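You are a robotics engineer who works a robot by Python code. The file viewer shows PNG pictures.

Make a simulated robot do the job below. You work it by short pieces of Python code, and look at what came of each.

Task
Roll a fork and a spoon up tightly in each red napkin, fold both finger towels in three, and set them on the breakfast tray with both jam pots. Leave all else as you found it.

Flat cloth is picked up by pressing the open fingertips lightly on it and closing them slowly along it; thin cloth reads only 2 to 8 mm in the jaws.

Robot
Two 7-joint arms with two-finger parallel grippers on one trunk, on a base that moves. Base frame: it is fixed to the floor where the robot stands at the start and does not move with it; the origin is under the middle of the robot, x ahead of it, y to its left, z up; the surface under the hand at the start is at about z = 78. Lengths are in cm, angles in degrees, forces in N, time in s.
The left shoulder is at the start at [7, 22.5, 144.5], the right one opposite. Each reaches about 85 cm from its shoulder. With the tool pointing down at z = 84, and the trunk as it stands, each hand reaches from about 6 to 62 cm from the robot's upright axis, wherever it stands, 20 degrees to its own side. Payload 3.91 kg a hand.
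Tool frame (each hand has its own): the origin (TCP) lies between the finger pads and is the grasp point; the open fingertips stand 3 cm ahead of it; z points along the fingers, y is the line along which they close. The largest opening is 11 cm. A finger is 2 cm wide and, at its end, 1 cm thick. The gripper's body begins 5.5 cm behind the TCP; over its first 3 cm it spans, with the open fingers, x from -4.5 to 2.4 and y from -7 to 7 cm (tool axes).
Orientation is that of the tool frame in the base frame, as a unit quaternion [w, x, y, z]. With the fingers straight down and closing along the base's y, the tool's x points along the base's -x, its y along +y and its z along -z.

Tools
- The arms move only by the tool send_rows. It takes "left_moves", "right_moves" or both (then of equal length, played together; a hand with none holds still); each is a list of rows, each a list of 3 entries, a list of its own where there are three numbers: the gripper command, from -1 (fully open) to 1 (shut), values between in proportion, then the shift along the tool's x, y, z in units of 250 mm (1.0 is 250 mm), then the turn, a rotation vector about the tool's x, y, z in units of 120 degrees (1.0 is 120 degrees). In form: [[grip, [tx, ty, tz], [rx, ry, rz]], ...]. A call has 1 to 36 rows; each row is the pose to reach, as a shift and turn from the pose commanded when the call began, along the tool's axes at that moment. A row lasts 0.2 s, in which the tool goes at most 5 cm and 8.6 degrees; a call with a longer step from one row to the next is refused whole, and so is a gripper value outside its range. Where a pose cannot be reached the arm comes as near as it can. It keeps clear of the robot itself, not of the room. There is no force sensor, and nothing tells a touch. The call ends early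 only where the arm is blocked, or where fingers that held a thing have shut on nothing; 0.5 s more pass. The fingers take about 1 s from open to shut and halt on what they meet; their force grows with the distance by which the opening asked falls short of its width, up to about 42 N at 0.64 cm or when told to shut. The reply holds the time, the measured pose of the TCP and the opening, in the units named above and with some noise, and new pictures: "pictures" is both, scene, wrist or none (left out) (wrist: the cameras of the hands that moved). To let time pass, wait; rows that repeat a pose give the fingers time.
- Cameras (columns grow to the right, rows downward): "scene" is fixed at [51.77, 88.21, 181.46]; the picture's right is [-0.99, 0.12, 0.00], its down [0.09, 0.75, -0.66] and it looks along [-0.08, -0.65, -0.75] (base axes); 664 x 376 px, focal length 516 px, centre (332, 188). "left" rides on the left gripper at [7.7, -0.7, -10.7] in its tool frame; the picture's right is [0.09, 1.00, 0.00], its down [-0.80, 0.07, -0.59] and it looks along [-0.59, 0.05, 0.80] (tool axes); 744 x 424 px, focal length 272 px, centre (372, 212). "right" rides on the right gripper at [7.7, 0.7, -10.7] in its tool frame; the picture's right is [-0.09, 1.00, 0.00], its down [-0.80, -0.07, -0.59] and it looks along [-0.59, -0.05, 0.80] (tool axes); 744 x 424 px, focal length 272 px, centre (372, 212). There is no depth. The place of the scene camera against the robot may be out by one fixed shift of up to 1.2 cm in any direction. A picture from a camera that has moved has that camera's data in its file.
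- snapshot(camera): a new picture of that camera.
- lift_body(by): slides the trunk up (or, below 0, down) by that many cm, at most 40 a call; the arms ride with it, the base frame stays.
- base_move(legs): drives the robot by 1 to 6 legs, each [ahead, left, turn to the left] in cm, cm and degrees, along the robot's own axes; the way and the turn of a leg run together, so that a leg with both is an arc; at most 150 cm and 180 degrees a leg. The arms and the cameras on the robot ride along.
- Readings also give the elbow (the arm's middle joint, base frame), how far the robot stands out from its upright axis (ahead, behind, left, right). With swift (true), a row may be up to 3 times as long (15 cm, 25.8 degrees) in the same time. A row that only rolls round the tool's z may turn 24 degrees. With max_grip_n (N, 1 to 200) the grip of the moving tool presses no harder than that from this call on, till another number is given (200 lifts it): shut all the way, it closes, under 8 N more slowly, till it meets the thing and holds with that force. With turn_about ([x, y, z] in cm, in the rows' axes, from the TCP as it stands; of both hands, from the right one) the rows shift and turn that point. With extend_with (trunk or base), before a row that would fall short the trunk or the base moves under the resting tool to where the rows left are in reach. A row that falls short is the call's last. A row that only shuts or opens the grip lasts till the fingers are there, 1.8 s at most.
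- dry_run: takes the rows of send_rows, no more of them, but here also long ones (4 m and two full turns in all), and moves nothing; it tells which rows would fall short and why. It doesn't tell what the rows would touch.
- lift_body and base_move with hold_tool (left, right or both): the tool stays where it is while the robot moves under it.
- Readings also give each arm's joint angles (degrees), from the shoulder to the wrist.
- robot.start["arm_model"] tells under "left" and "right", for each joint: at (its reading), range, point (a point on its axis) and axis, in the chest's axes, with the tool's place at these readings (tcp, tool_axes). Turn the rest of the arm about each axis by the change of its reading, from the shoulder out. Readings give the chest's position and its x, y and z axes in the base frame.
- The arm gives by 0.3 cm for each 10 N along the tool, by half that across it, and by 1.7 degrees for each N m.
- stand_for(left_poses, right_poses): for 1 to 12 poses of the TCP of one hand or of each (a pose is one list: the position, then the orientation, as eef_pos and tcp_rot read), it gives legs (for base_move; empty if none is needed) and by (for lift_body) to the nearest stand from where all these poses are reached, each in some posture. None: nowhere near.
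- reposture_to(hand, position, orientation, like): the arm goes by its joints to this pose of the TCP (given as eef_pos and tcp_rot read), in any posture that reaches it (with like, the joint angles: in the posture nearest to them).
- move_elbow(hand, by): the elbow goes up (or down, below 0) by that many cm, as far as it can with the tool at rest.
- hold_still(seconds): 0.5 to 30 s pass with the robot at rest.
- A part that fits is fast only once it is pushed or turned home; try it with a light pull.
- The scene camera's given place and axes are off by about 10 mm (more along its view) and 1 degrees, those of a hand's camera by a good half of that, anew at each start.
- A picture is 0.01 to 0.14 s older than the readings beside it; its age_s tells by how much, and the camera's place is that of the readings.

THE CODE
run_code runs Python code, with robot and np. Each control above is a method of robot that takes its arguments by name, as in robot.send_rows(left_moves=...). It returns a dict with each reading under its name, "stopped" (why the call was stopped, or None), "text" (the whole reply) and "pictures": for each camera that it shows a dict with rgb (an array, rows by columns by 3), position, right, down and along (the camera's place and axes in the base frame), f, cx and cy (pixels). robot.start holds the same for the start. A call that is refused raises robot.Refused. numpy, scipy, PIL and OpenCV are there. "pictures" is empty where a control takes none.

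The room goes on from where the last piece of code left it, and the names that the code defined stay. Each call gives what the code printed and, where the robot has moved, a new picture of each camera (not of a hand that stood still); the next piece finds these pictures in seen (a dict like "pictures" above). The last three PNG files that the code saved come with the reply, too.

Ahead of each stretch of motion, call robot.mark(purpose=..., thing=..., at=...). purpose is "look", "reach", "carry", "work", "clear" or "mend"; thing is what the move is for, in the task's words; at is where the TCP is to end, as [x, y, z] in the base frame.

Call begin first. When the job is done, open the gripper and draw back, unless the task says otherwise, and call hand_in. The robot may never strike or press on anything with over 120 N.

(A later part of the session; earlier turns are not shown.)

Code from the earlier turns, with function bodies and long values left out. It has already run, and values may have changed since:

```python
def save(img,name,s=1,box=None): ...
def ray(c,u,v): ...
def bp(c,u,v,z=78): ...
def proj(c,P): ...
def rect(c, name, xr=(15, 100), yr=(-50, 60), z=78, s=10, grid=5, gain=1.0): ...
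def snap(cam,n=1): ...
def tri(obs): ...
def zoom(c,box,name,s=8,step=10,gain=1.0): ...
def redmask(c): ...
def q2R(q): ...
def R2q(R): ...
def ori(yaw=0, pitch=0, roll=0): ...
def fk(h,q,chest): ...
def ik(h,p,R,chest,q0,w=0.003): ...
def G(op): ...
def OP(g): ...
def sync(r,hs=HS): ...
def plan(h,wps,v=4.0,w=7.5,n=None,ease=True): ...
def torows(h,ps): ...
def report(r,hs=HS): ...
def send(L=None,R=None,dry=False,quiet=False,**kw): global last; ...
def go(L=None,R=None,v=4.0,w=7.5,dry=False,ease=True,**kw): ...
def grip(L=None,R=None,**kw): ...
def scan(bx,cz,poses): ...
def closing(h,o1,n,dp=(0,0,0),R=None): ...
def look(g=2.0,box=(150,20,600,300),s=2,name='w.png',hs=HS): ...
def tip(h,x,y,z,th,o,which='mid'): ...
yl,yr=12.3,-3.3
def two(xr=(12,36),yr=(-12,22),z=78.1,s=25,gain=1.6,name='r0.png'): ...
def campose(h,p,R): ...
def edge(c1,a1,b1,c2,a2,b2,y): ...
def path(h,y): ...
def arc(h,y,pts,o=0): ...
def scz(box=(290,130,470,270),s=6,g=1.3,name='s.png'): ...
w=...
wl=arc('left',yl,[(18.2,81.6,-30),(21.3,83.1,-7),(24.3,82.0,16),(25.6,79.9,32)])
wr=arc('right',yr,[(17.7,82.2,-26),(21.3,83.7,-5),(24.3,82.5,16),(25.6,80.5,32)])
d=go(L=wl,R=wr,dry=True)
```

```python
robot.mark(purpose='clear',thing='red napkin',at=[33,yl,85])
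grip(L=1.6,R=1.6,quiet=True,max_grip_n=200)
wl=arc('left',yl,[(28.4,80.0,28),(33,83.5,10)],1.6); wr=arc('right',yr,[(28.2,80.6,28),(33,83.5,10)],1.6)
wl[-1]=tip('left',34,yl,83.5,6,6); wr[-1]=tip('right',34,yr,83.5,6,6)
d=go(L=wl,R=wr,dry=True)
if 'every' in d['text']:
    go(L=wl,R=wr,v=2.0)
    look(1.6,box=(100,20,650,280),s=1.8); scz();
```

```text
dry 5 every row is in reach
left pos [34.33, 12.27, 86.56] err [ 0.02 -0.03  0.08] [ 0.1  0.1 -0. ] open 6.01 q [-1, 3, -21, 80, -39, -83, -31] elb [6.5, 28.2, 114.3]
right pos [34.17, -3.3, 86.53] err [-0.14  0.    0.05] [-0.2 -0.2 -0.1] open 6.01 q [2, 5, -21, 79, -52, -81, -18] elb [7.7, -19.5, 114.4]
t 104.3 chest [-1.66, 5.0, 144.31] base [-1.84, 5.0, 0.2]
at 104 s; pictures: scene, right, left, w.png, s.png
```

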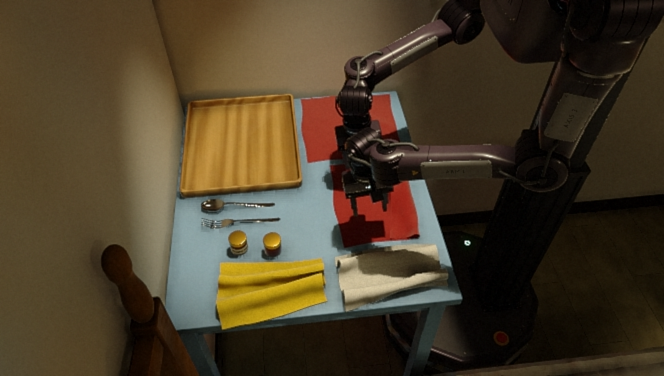

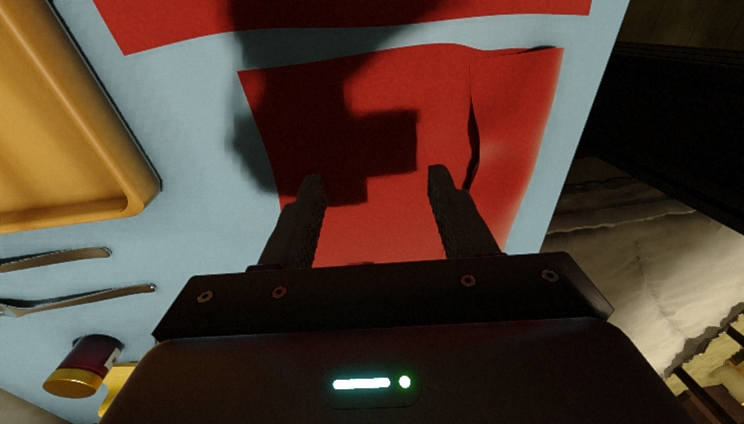

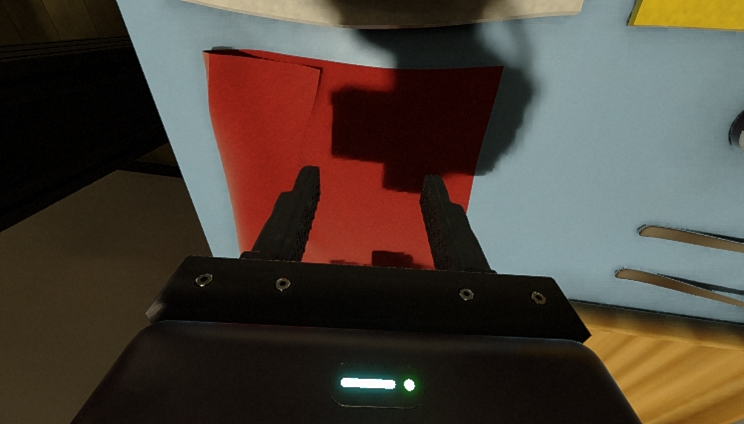

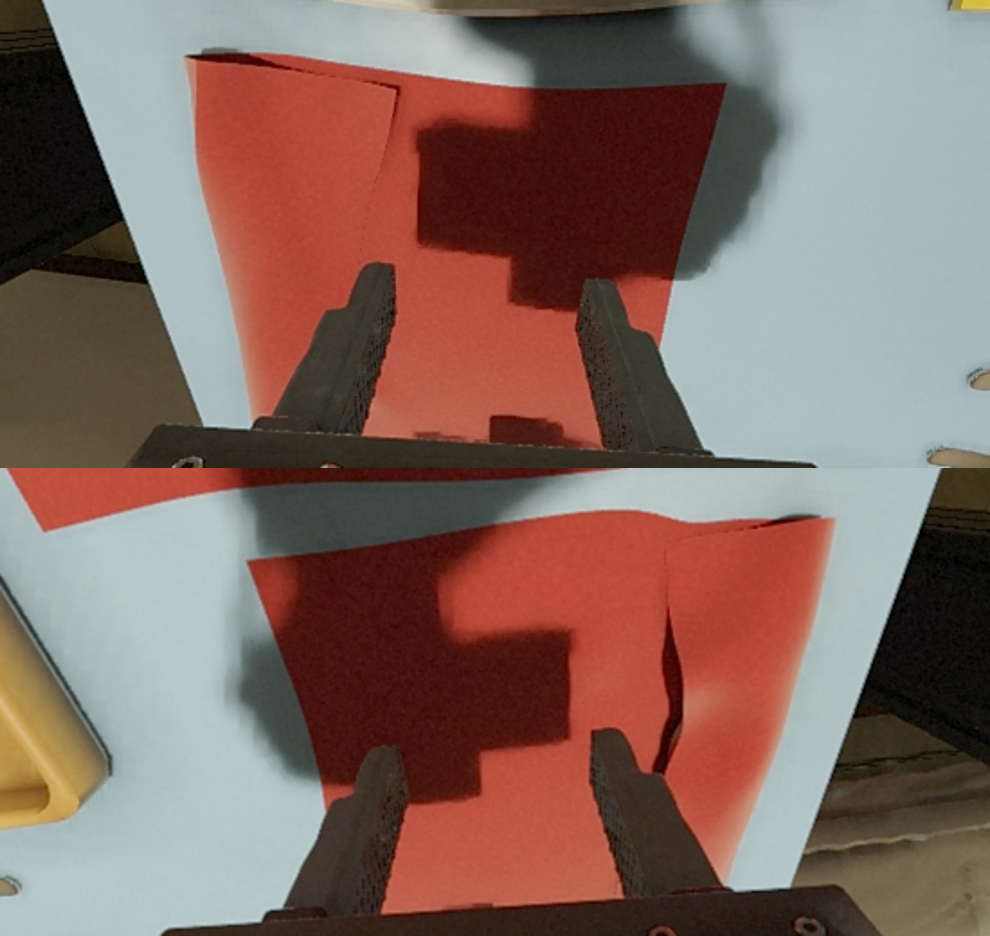

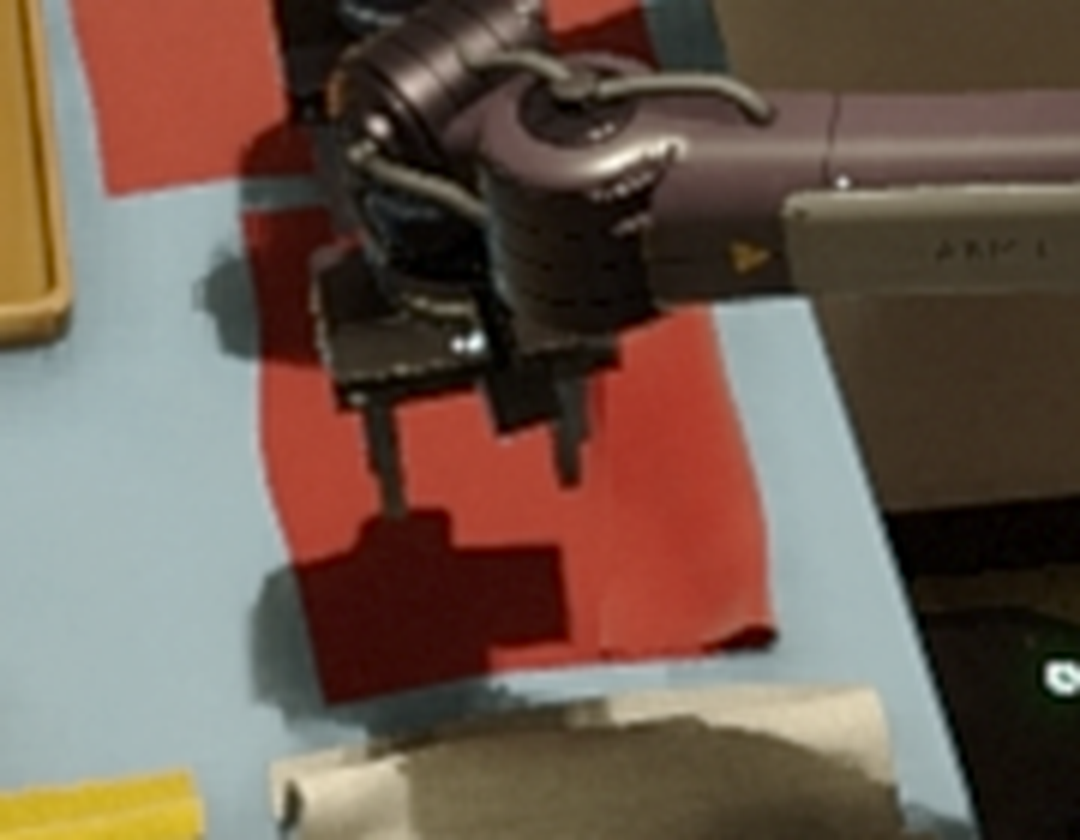

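```python
two(xr=(16,46),yr=(-12,22),z=78.3,s=22,gain=1.5)
```

```text
at 104 s; pictures: r0.png
```

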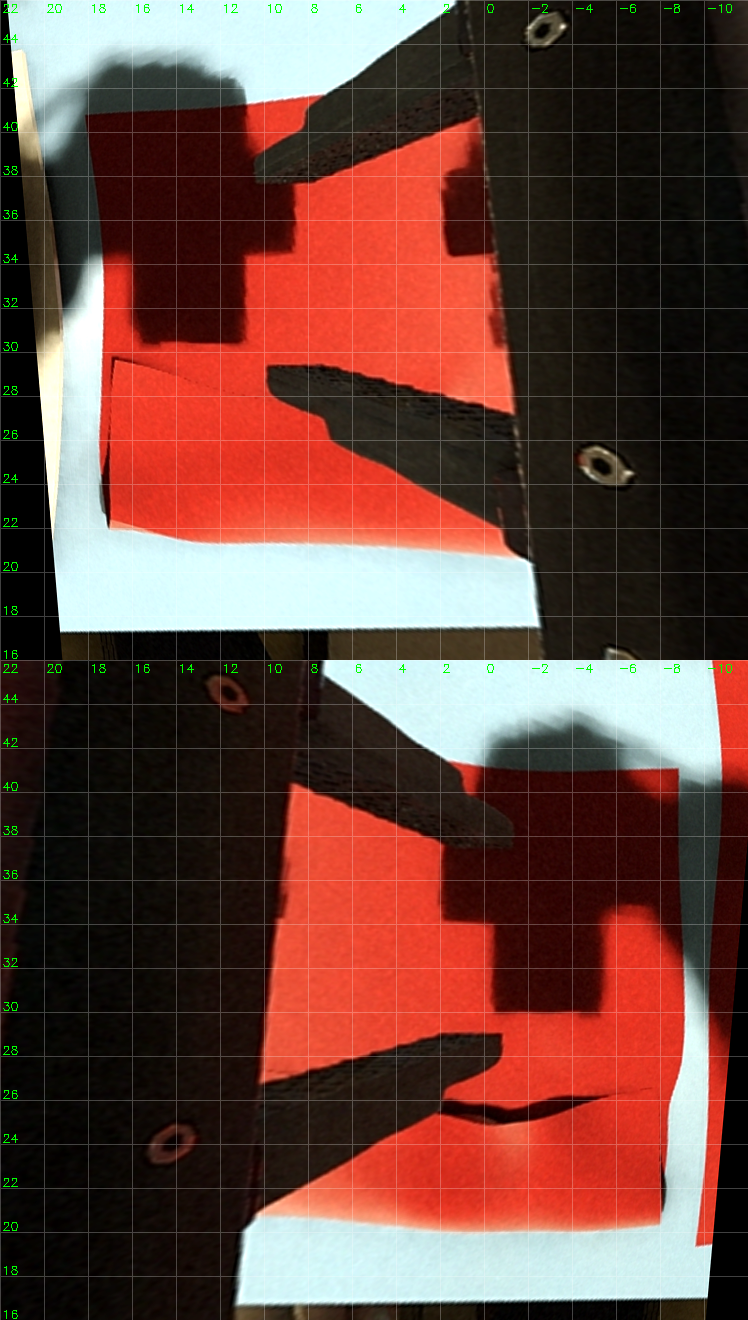

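```python
robot.mark(purpose='reach',thing='red napkin',at=[37.3,yl,80.95])
wl=[tip('left',37.3,yl,79.5,0,5.6),tip('left',37.3,yl,77.9,0,5.6)+(0.9,)]; wr=[tip('right',37.35,yr,79.5,0,5.6),tip('right',37.35,yr,77.9,0,5.6)+(0.9,)]
go(L=wl,R=wr,v=2.5)
robot.mark(purpose='work',thing='red napkin',at=[37.3,yl,80.9])
send(closing('left',2.6,3),closing('right',2.6,3))
look(1.8)
```

```text
left pos [37.38, 12.29, 81.13] err [ 0.08 -0.01  0.23] [-0.  -0.2 -0. ] open 5.6 q [8, 8, -34, 67, -28, -66, -31] elb [10.7, 30.6, 115.0]
right pos [37.23, -3.3, 81.13] err [-0.12  0.    0.23] [-0.2 -0.3 -0.2] open 5.62 q [10, 11, -38, 67, -35, -64, -21] elb [11.8, -22.2, 115.4]
t 105.6 chest [-1.7, 5.0, 144.33] base [-1.84, 5.0, 0.2]
left pos [37.38, 12.24, 81.13] err [ 0.08 -0.06  0.23] [-0.1 -0.4  0.2] open 2.56 q [8, 8, -34, 67, -28, -66, -30] elb [10.6, 30.6, 115.0]
right pos [37.27, -3.29, 81.13] err [-0.08  0.01  0.23] [-0.1 -0.2 -0.2] open 2.56 q [10, 11, -37, 67, -36, -64, -21] elb [11.8, -22.2, 115.4]
t 117.0 chest [-1.68, 5.0, 144.31] base [-1.83, 5.0, 0.2]
at 117 s; pictures: scene, right, left, w.png
```

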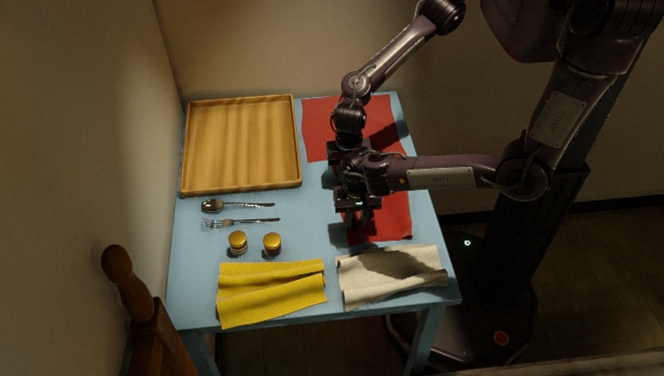

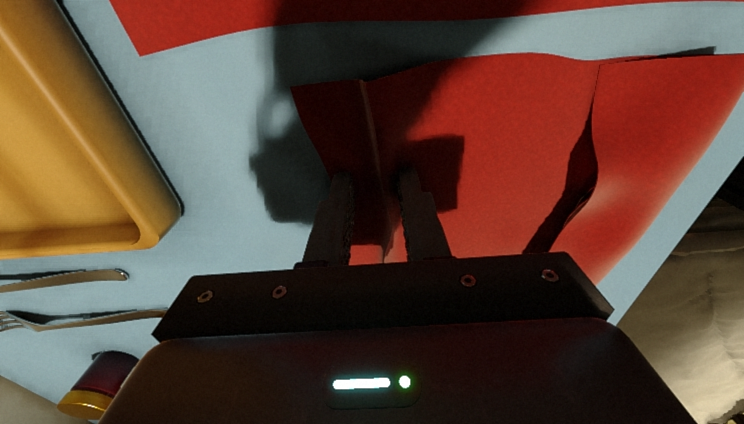

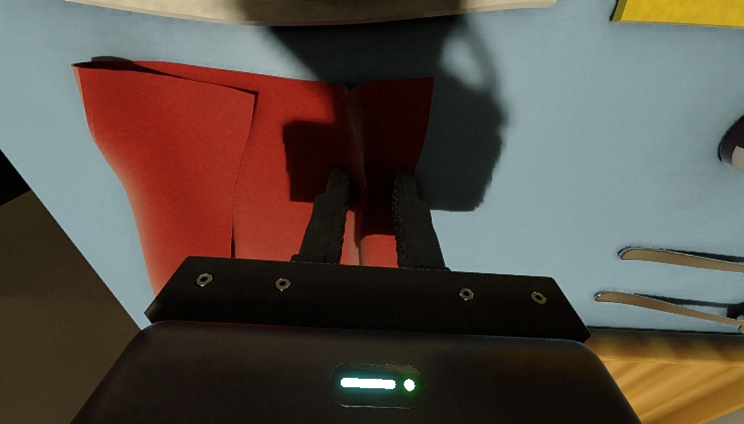

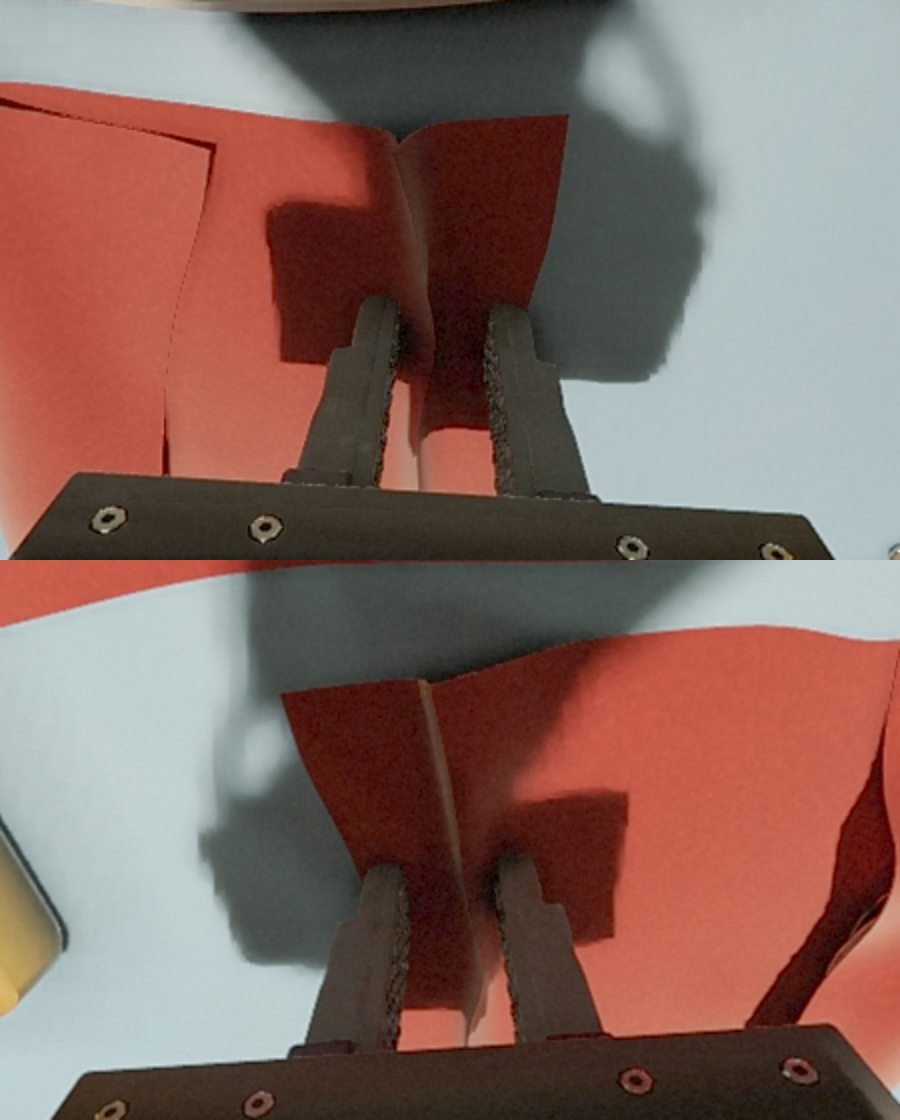

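```python
r=grip(L=0,R=0,max_grip_n=25)
if r['left_opening']>0.1 and r['right_opening']>0.1:
    robot.mark(purpose='work',thing='red napkin',at=[28.5,yl,87.5])
    wl=arc('left',yl,[(36.2,81,0),(33,83.8,-3),(29,84.6,-10)]); wr=arc('right',yr,[(36.2,81,0),(33,83.8,-3),(29,84.6,-10)])
    go(L=wl,R=wr,v=2.2)
look(1.8); scz();
```

```text
left pos [37.35, 12.27, 81.13] err [ 0.05 -0.03  0.23] [-0.2 -0.2  0.2] open 0.2 q [8, 8, -34, 67, -28, -66, -30] elb [10.6, 30.6, 115.0]
right pos [37.24, -3.31, 81.13] err [-0.11 -0.01  0.23] [ 0.  -0.3 -0.2] open 0.2 q [10, 11, -38, 67, -36, -64, -21] elb [11.8, -22.2, 115.4]
t 119.2 chest [-1.73, 4.97, 144.31] base [-1.84, 5.0, 0.2]
left pos [28.49, 12.31, 87.62] err [0.01 0.01 0.07] [-0.2 -0.1  0.3] open 0.2 q [-4, 27, -50, 100, -17, -70, -19] elb [4.4, 39.7, 116.9]
right pos [28.43, -3.3, 87.61] err [-0.05  0.    0.06] [ 0.   0.1 -0.2] open 0.2 q [-1, 30, -52, 100, -24, -68, -10] elb [5.7, -31.0, 117.5]
t 121.1 chest [-1.75, 5.01, 144.31] base [-1.84, 5.0, 0.2]
at 121 s; pictures: scene, right, left, w.png, s.png
```

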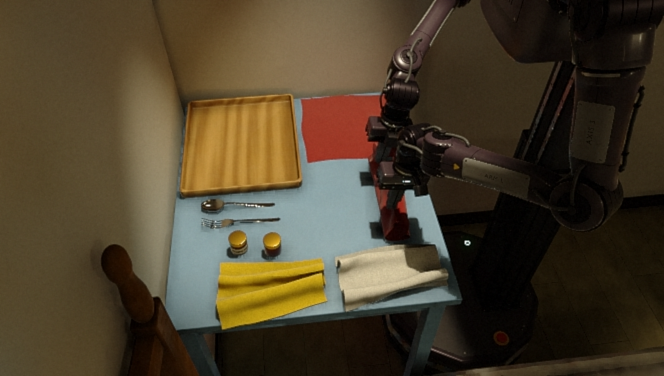

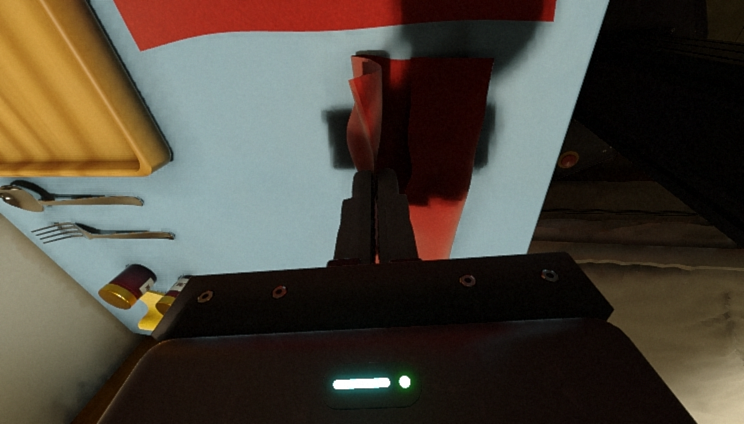

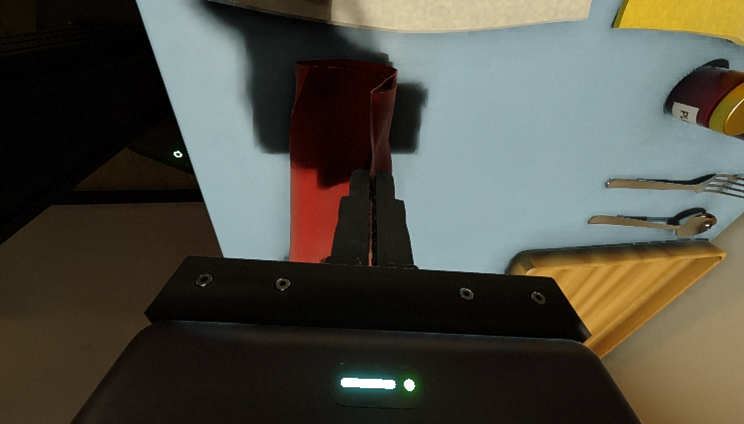

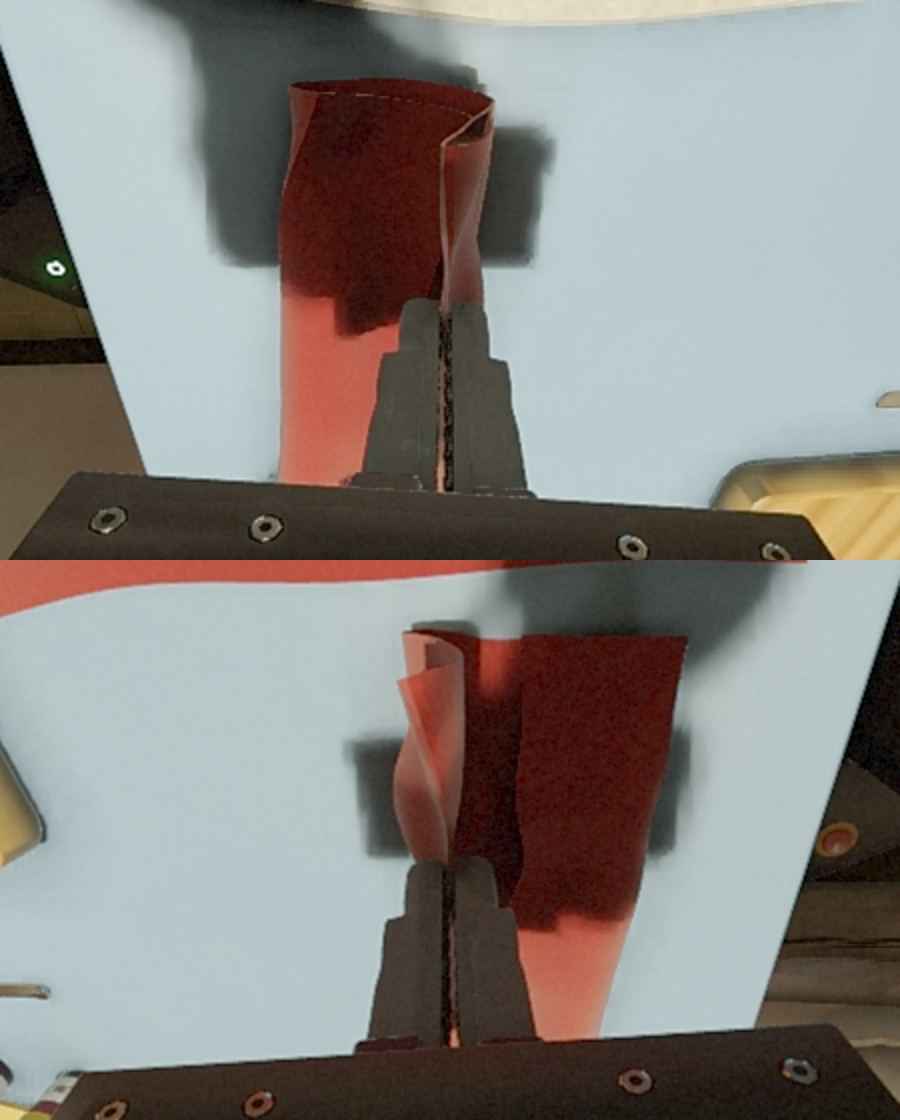

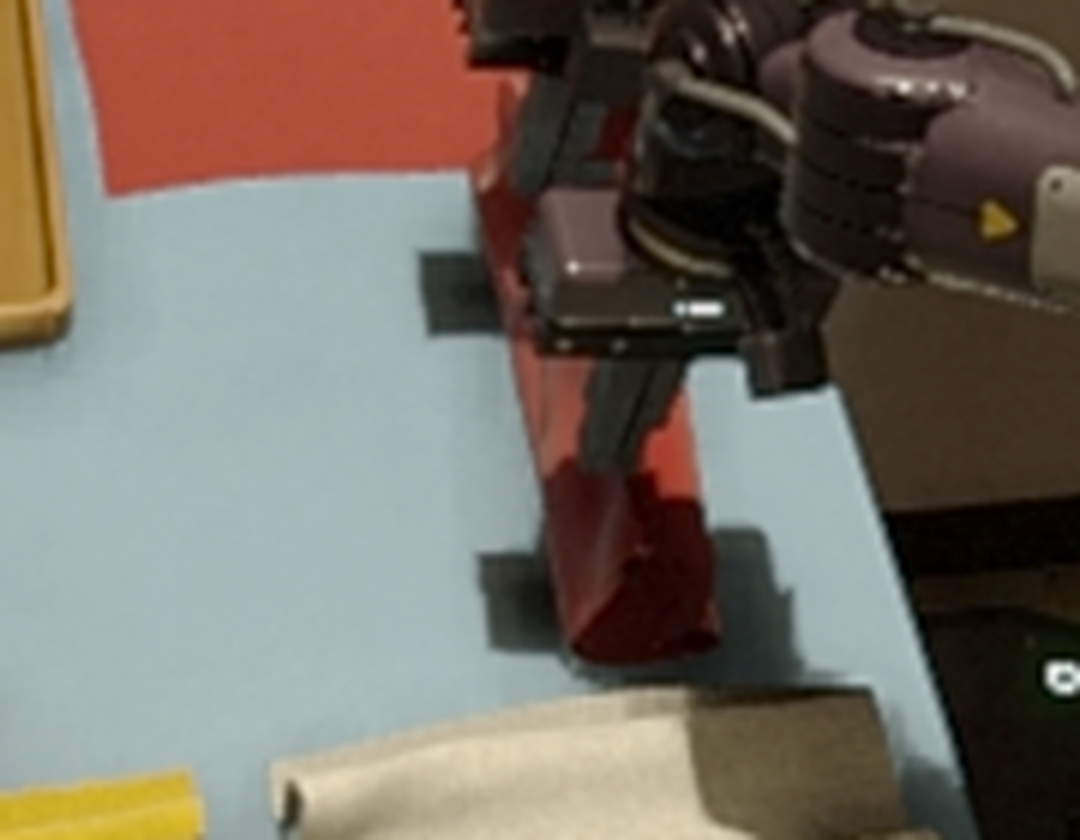

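```python
robot.mark(purpose='work',thing='red napkin',at=[19,yl,82.8])
wl=arc('left',yl,[(25.3,84.2,-18),(22.3,82.4,-28),(20.9,80.5,-36)]); wr=arc('right',yr,[(25.3,84.2,-18),(22.3,82.4,-28),(20.9,80.5,-36)])
d=go(L=wl,R=wr,dry=True)
if 'every' in d['text']:
    go(L=wl,R=wr,v=2.0)
    look(1.6); S=scz(); rect(S,'r0.png',(12,38),(-14,24),z=79,s=24,grid=2,gain=1.3);
```

```text
dry 5 every row is in reach
left pos [19.17, 12.26, 82.95] err [ 0.03 -0.04  0.02] [-0.1 -0.3 -0.2] open 0.2 q [18, 25, -120, 86, 63, -58, -28] elb [12.5, 38.5, 117.4]
right pos [19.09, -3.35, 83.0] err [-0.05 -0.05  0.07] [ 0.2 -0.2  0.3] open 0.2 q [22, 25, -127, 87, 62, -60, -22] elb [14.5, -28.7, 118.1]
t 123.0 chest [-1.83, 5.01, 144.31] base [-1.84, 5.0, 0.2]
at 123 s; pictures: scene, right, left, w.png, s.png, r0.png
```

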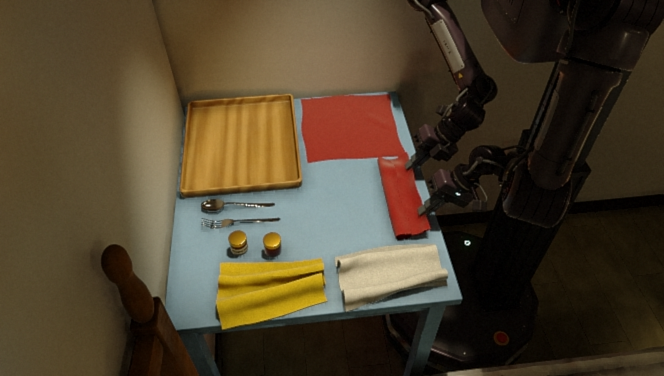

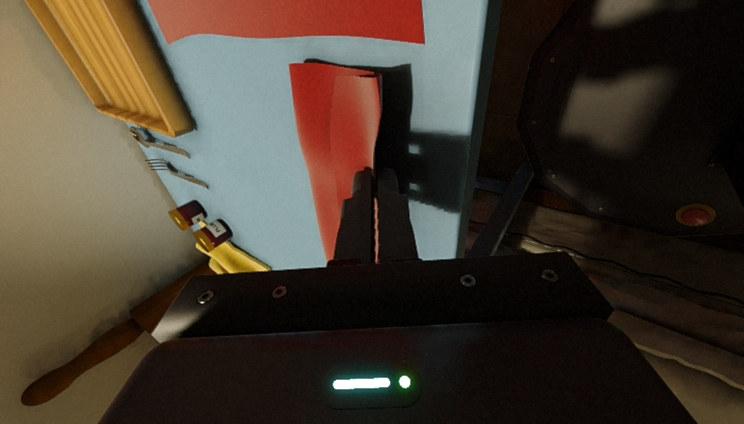

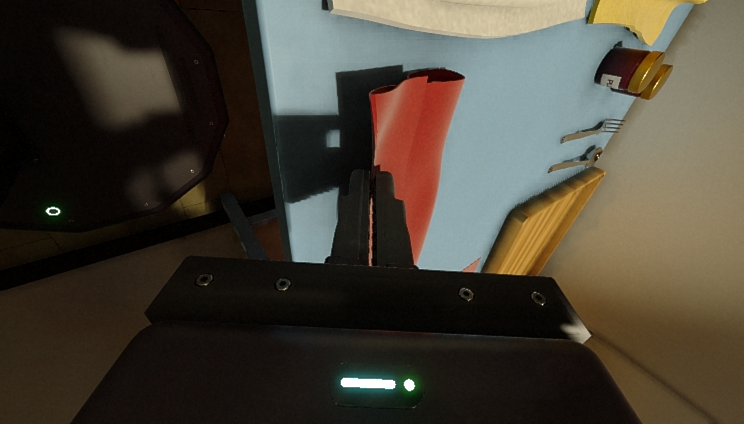

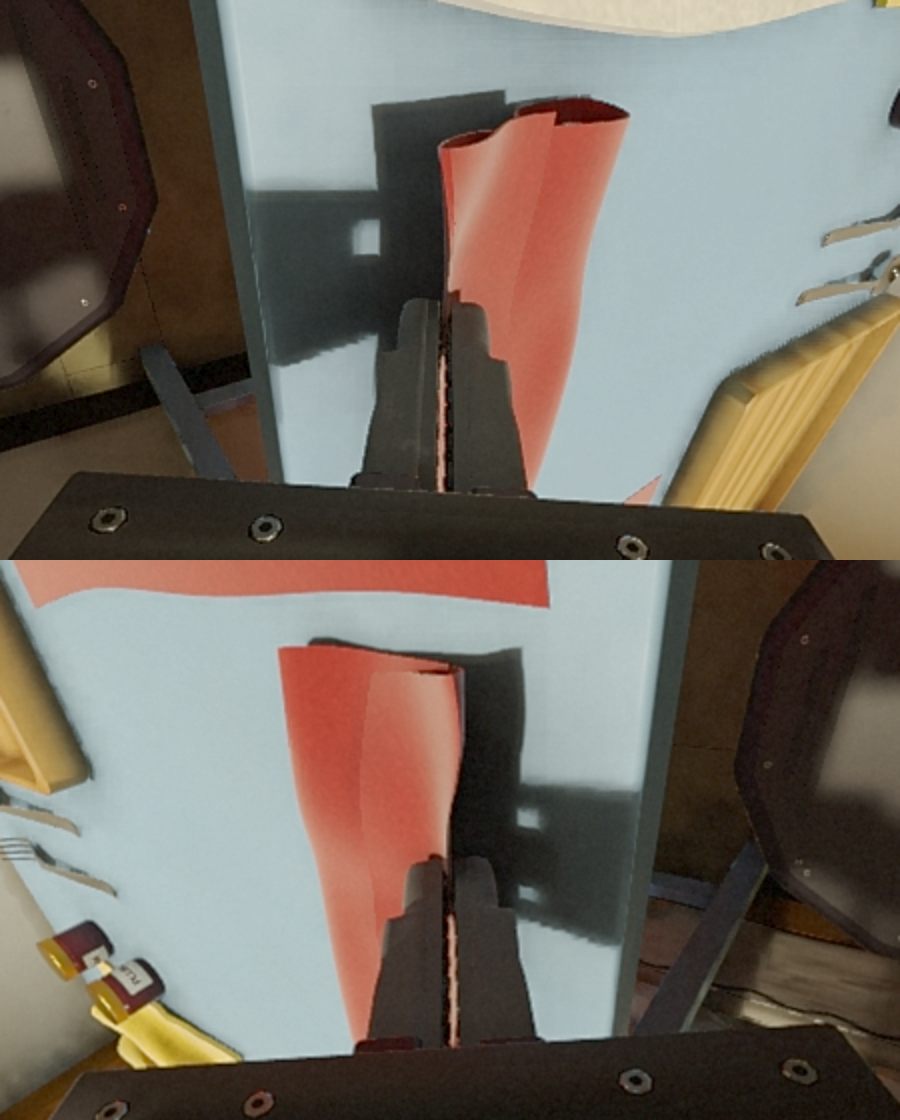

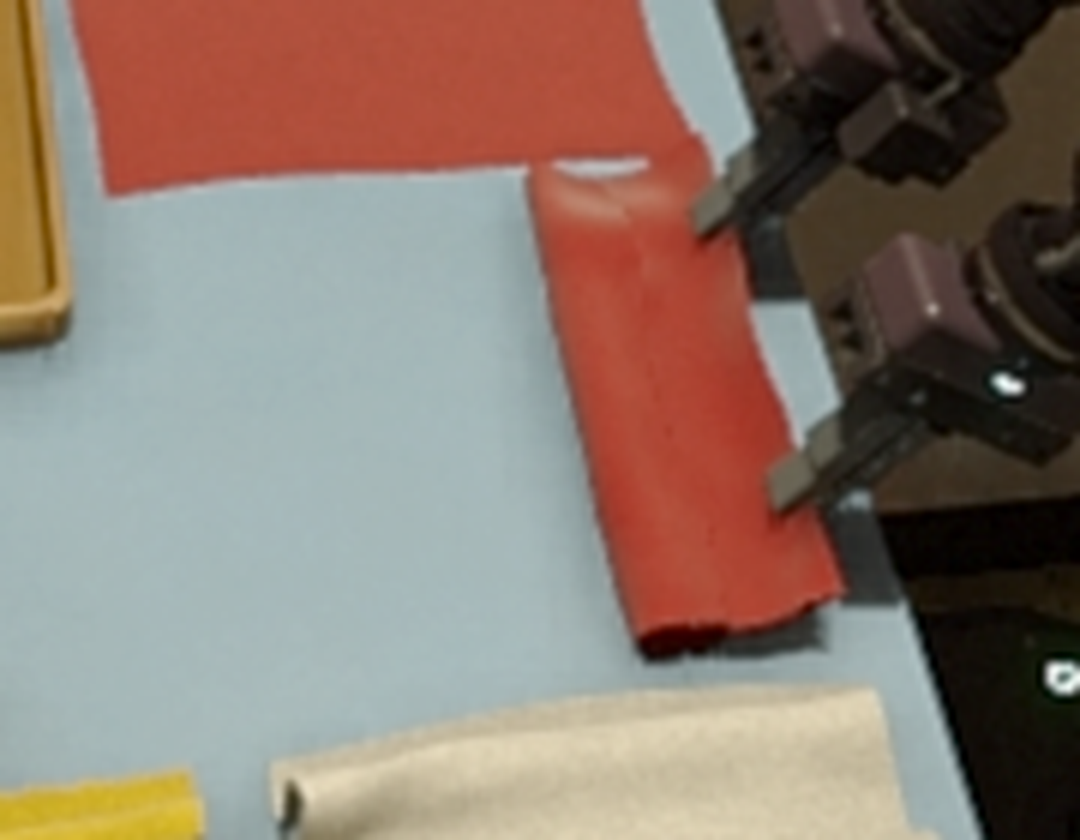

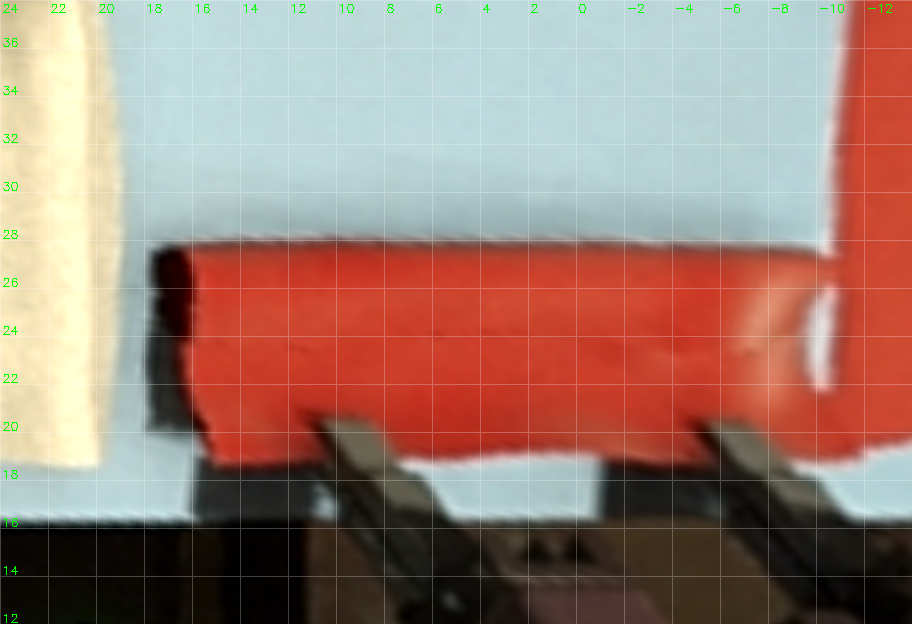

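```python
robot.mark(purpose='work',thing='red napkin',at=[19,yl,83])
wl=[tip('left',20.2,yl,80.9,-33,2.5),tip('left',22.3,yl,80.9,-10,5.8,'front')]; wr=[tip('right',20.2,yr,80.9,-33,2.5),tip('right',22.3,yr,81.2,-10,5.8,'front')]
grip(L=2.5,R=2.5,quiet=True,max_grip_n=200)
go(L=wl[1:],R=wr[1:],v=2.0)
look(1.6); S=scz(); rect(S,'r0.png',(12,38),(-14,24),z=79,s=24,grid=2,gain=1.3);
```

```text
left pos [19.01, 12.33, 83.42] err [0.09 0.03 0.07] [-0.  -0.1  0.1] open 5.76 q [2, 35, -76, 99, 0, -64, -12] elb [6.4, 43.1, 118.6]
right pos [18.82, -3.32, 83.68] err [-0.1  -0.02  0.03] [ 0.  -0.2 -0.2] open 5.83 q [6, 38, -80, 101, -3, -63, -5] elb [7.8, -34.2, 119.5]
t 125.2 chest [-1.81, 5.03, 144.31] base [-1.84, 5.0, 0.2]
at 125 s; pictures: scene, right, left, w.png, s.png, r0.png
```

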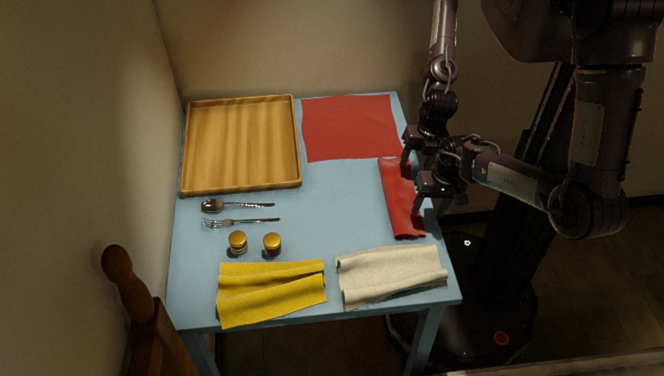

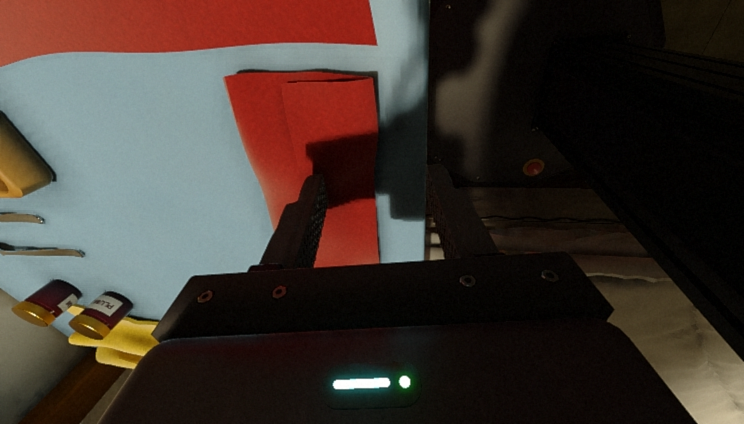

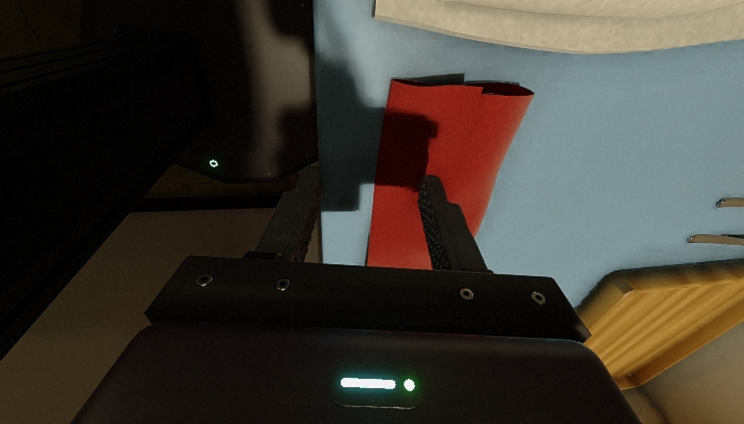

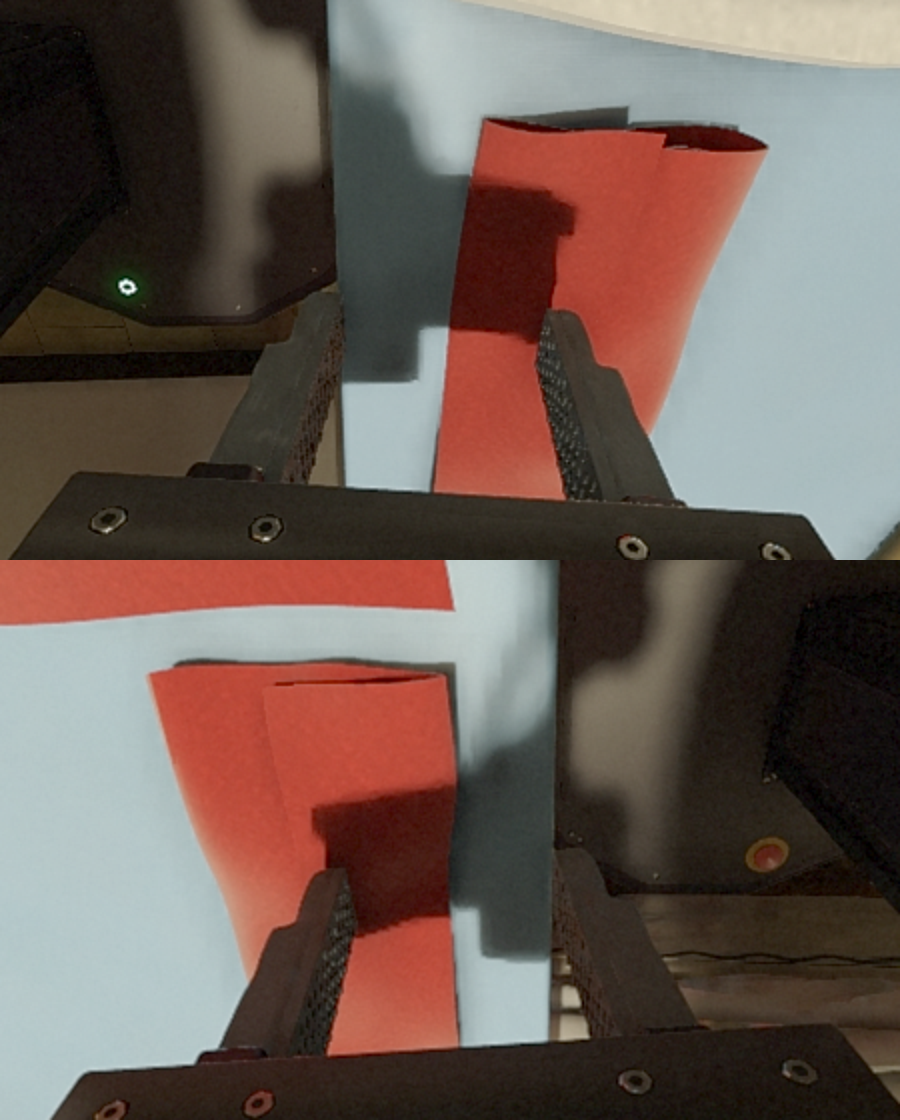

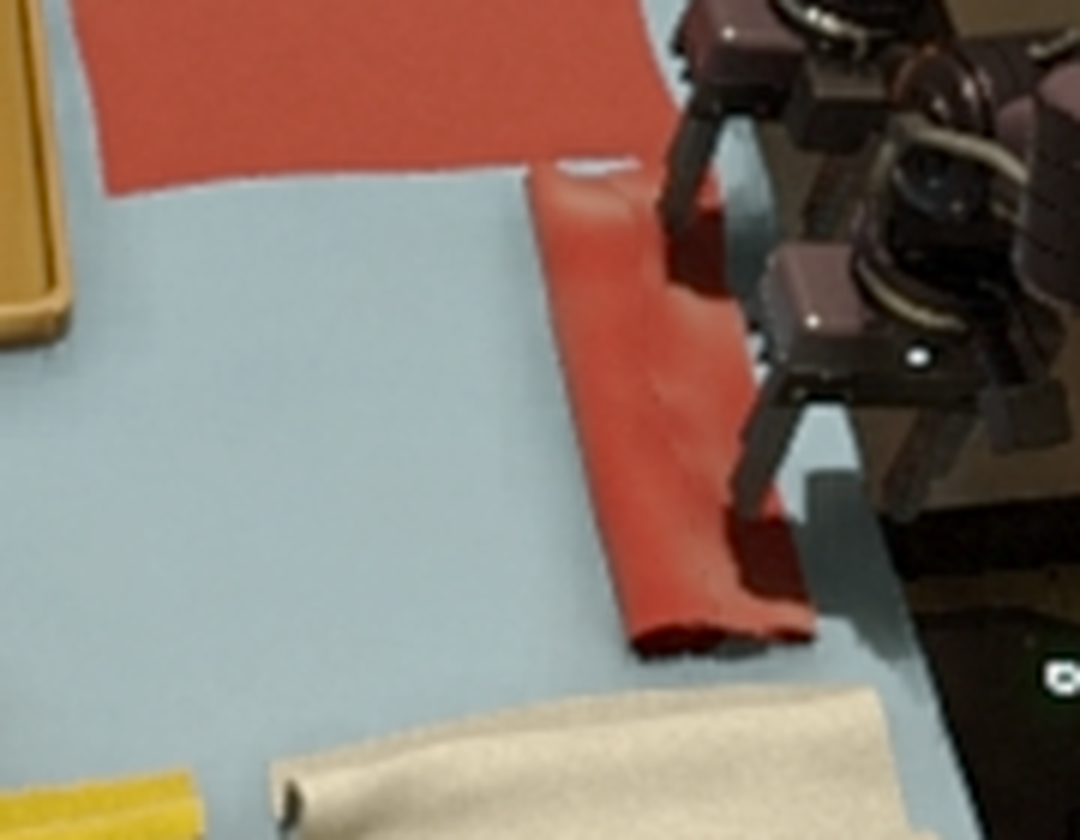

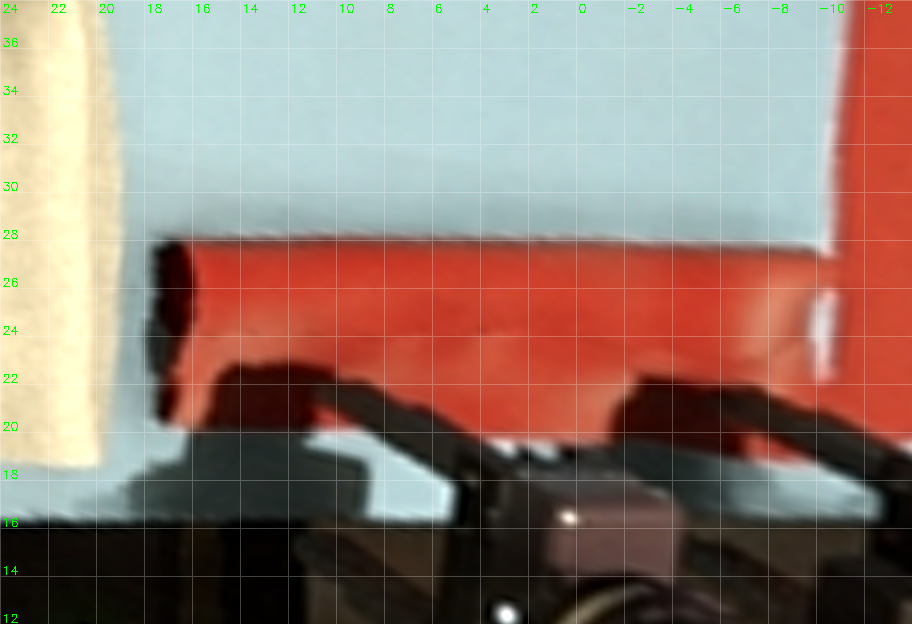

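```python
robot.mark(purpose='mend',thing='red napkin',at=[13,yl,81.4])
def wipe(h,y): return [tip(h,22.5,y,80.2,2,5.8,'front'),tip(h,22.1,y,78.75,3,5.8,'front')+(1.0,),tip(h,20.8,y,78.45,3,5.8,'front')+(1.0,),tip(h,18.6,y,78.4,3,5.8,'front')+(1.0,)]
d=go(L=wipe('left',yl),R=wipe('right',yr),dry=True)
if 'every' in d['text']:
    go(L=wipe('left',yl),R=wipe('right',yr),v=2.0)
    look(1.6)
```

```text
dry 8 every row is in reach
left pos [15.91, 12.27, 81.54] err [ 0.05 -0.03 -0.01] [ 0.  -0.1  0.1] open 5.76 q [-10, 27, -56, 94, -23, -66, -9] elb [1.6, 39.9, 117.1]
right pos [15.72, -3.36, 81.57] err [-0.14 -0.06  0.02] [-0.  -0.2 -0.2] open 5.83 q [-6, 31, -59, 95, -28, -63, -1] elb [3.3, -31.3, 117.7]
t 127.3 chest [-1.82, 5.0, 144.31] base [-1.84, 5.0, 0.2]
at 127 s; pictures: scene, right, left, w.png
```

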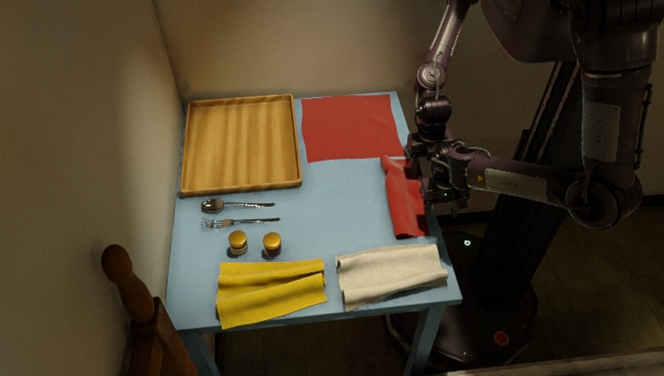

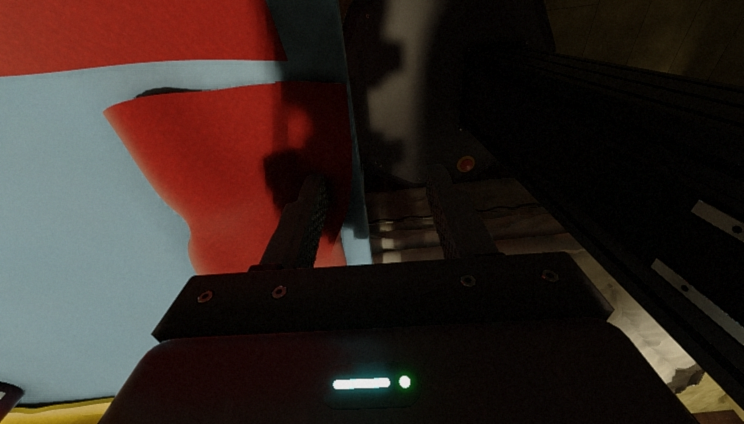

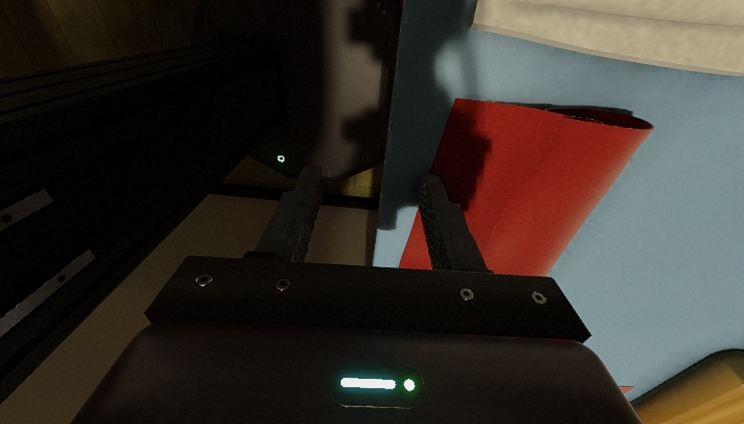

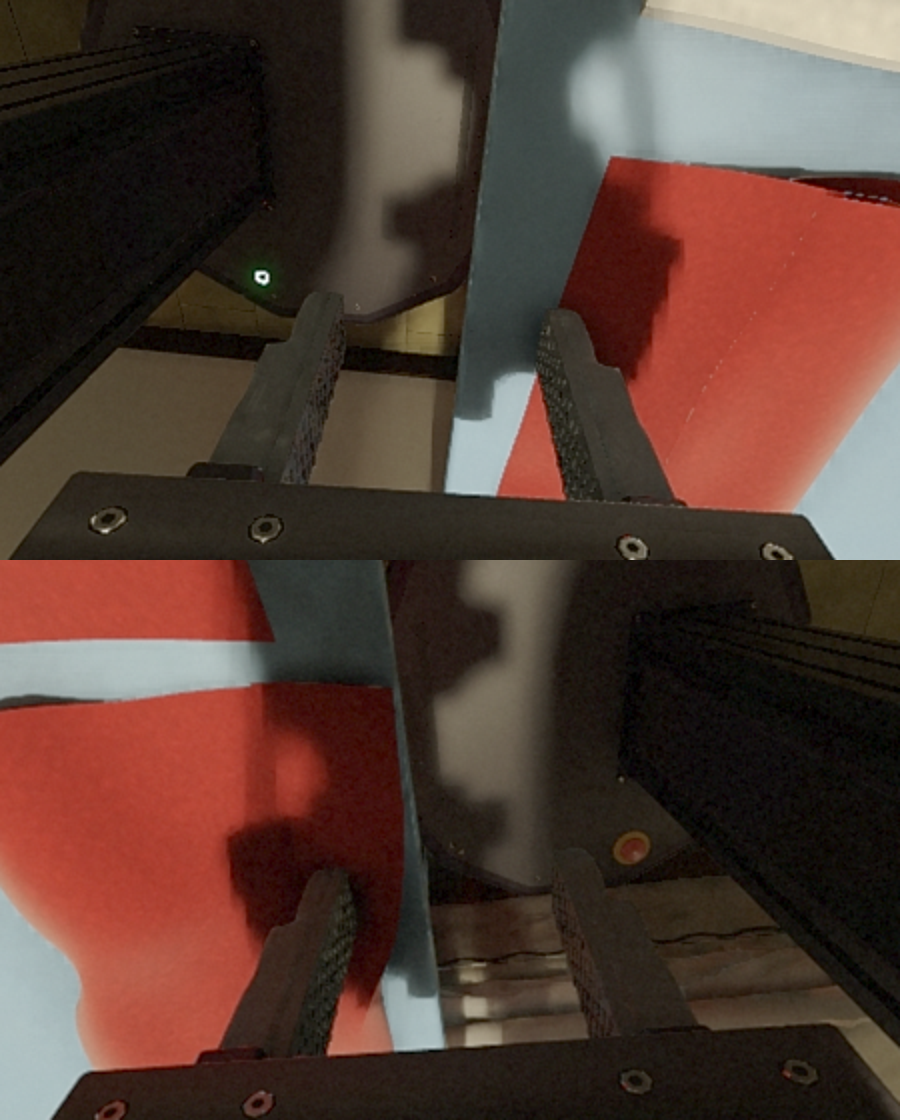

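```python
S=scz((360,140,460,260),8); two(xr=(12,32),yr=(-12,22),z=78.5,s=26,gain=2.0)
```

```text
at 127 s; pictures: s.png, r0.png
```

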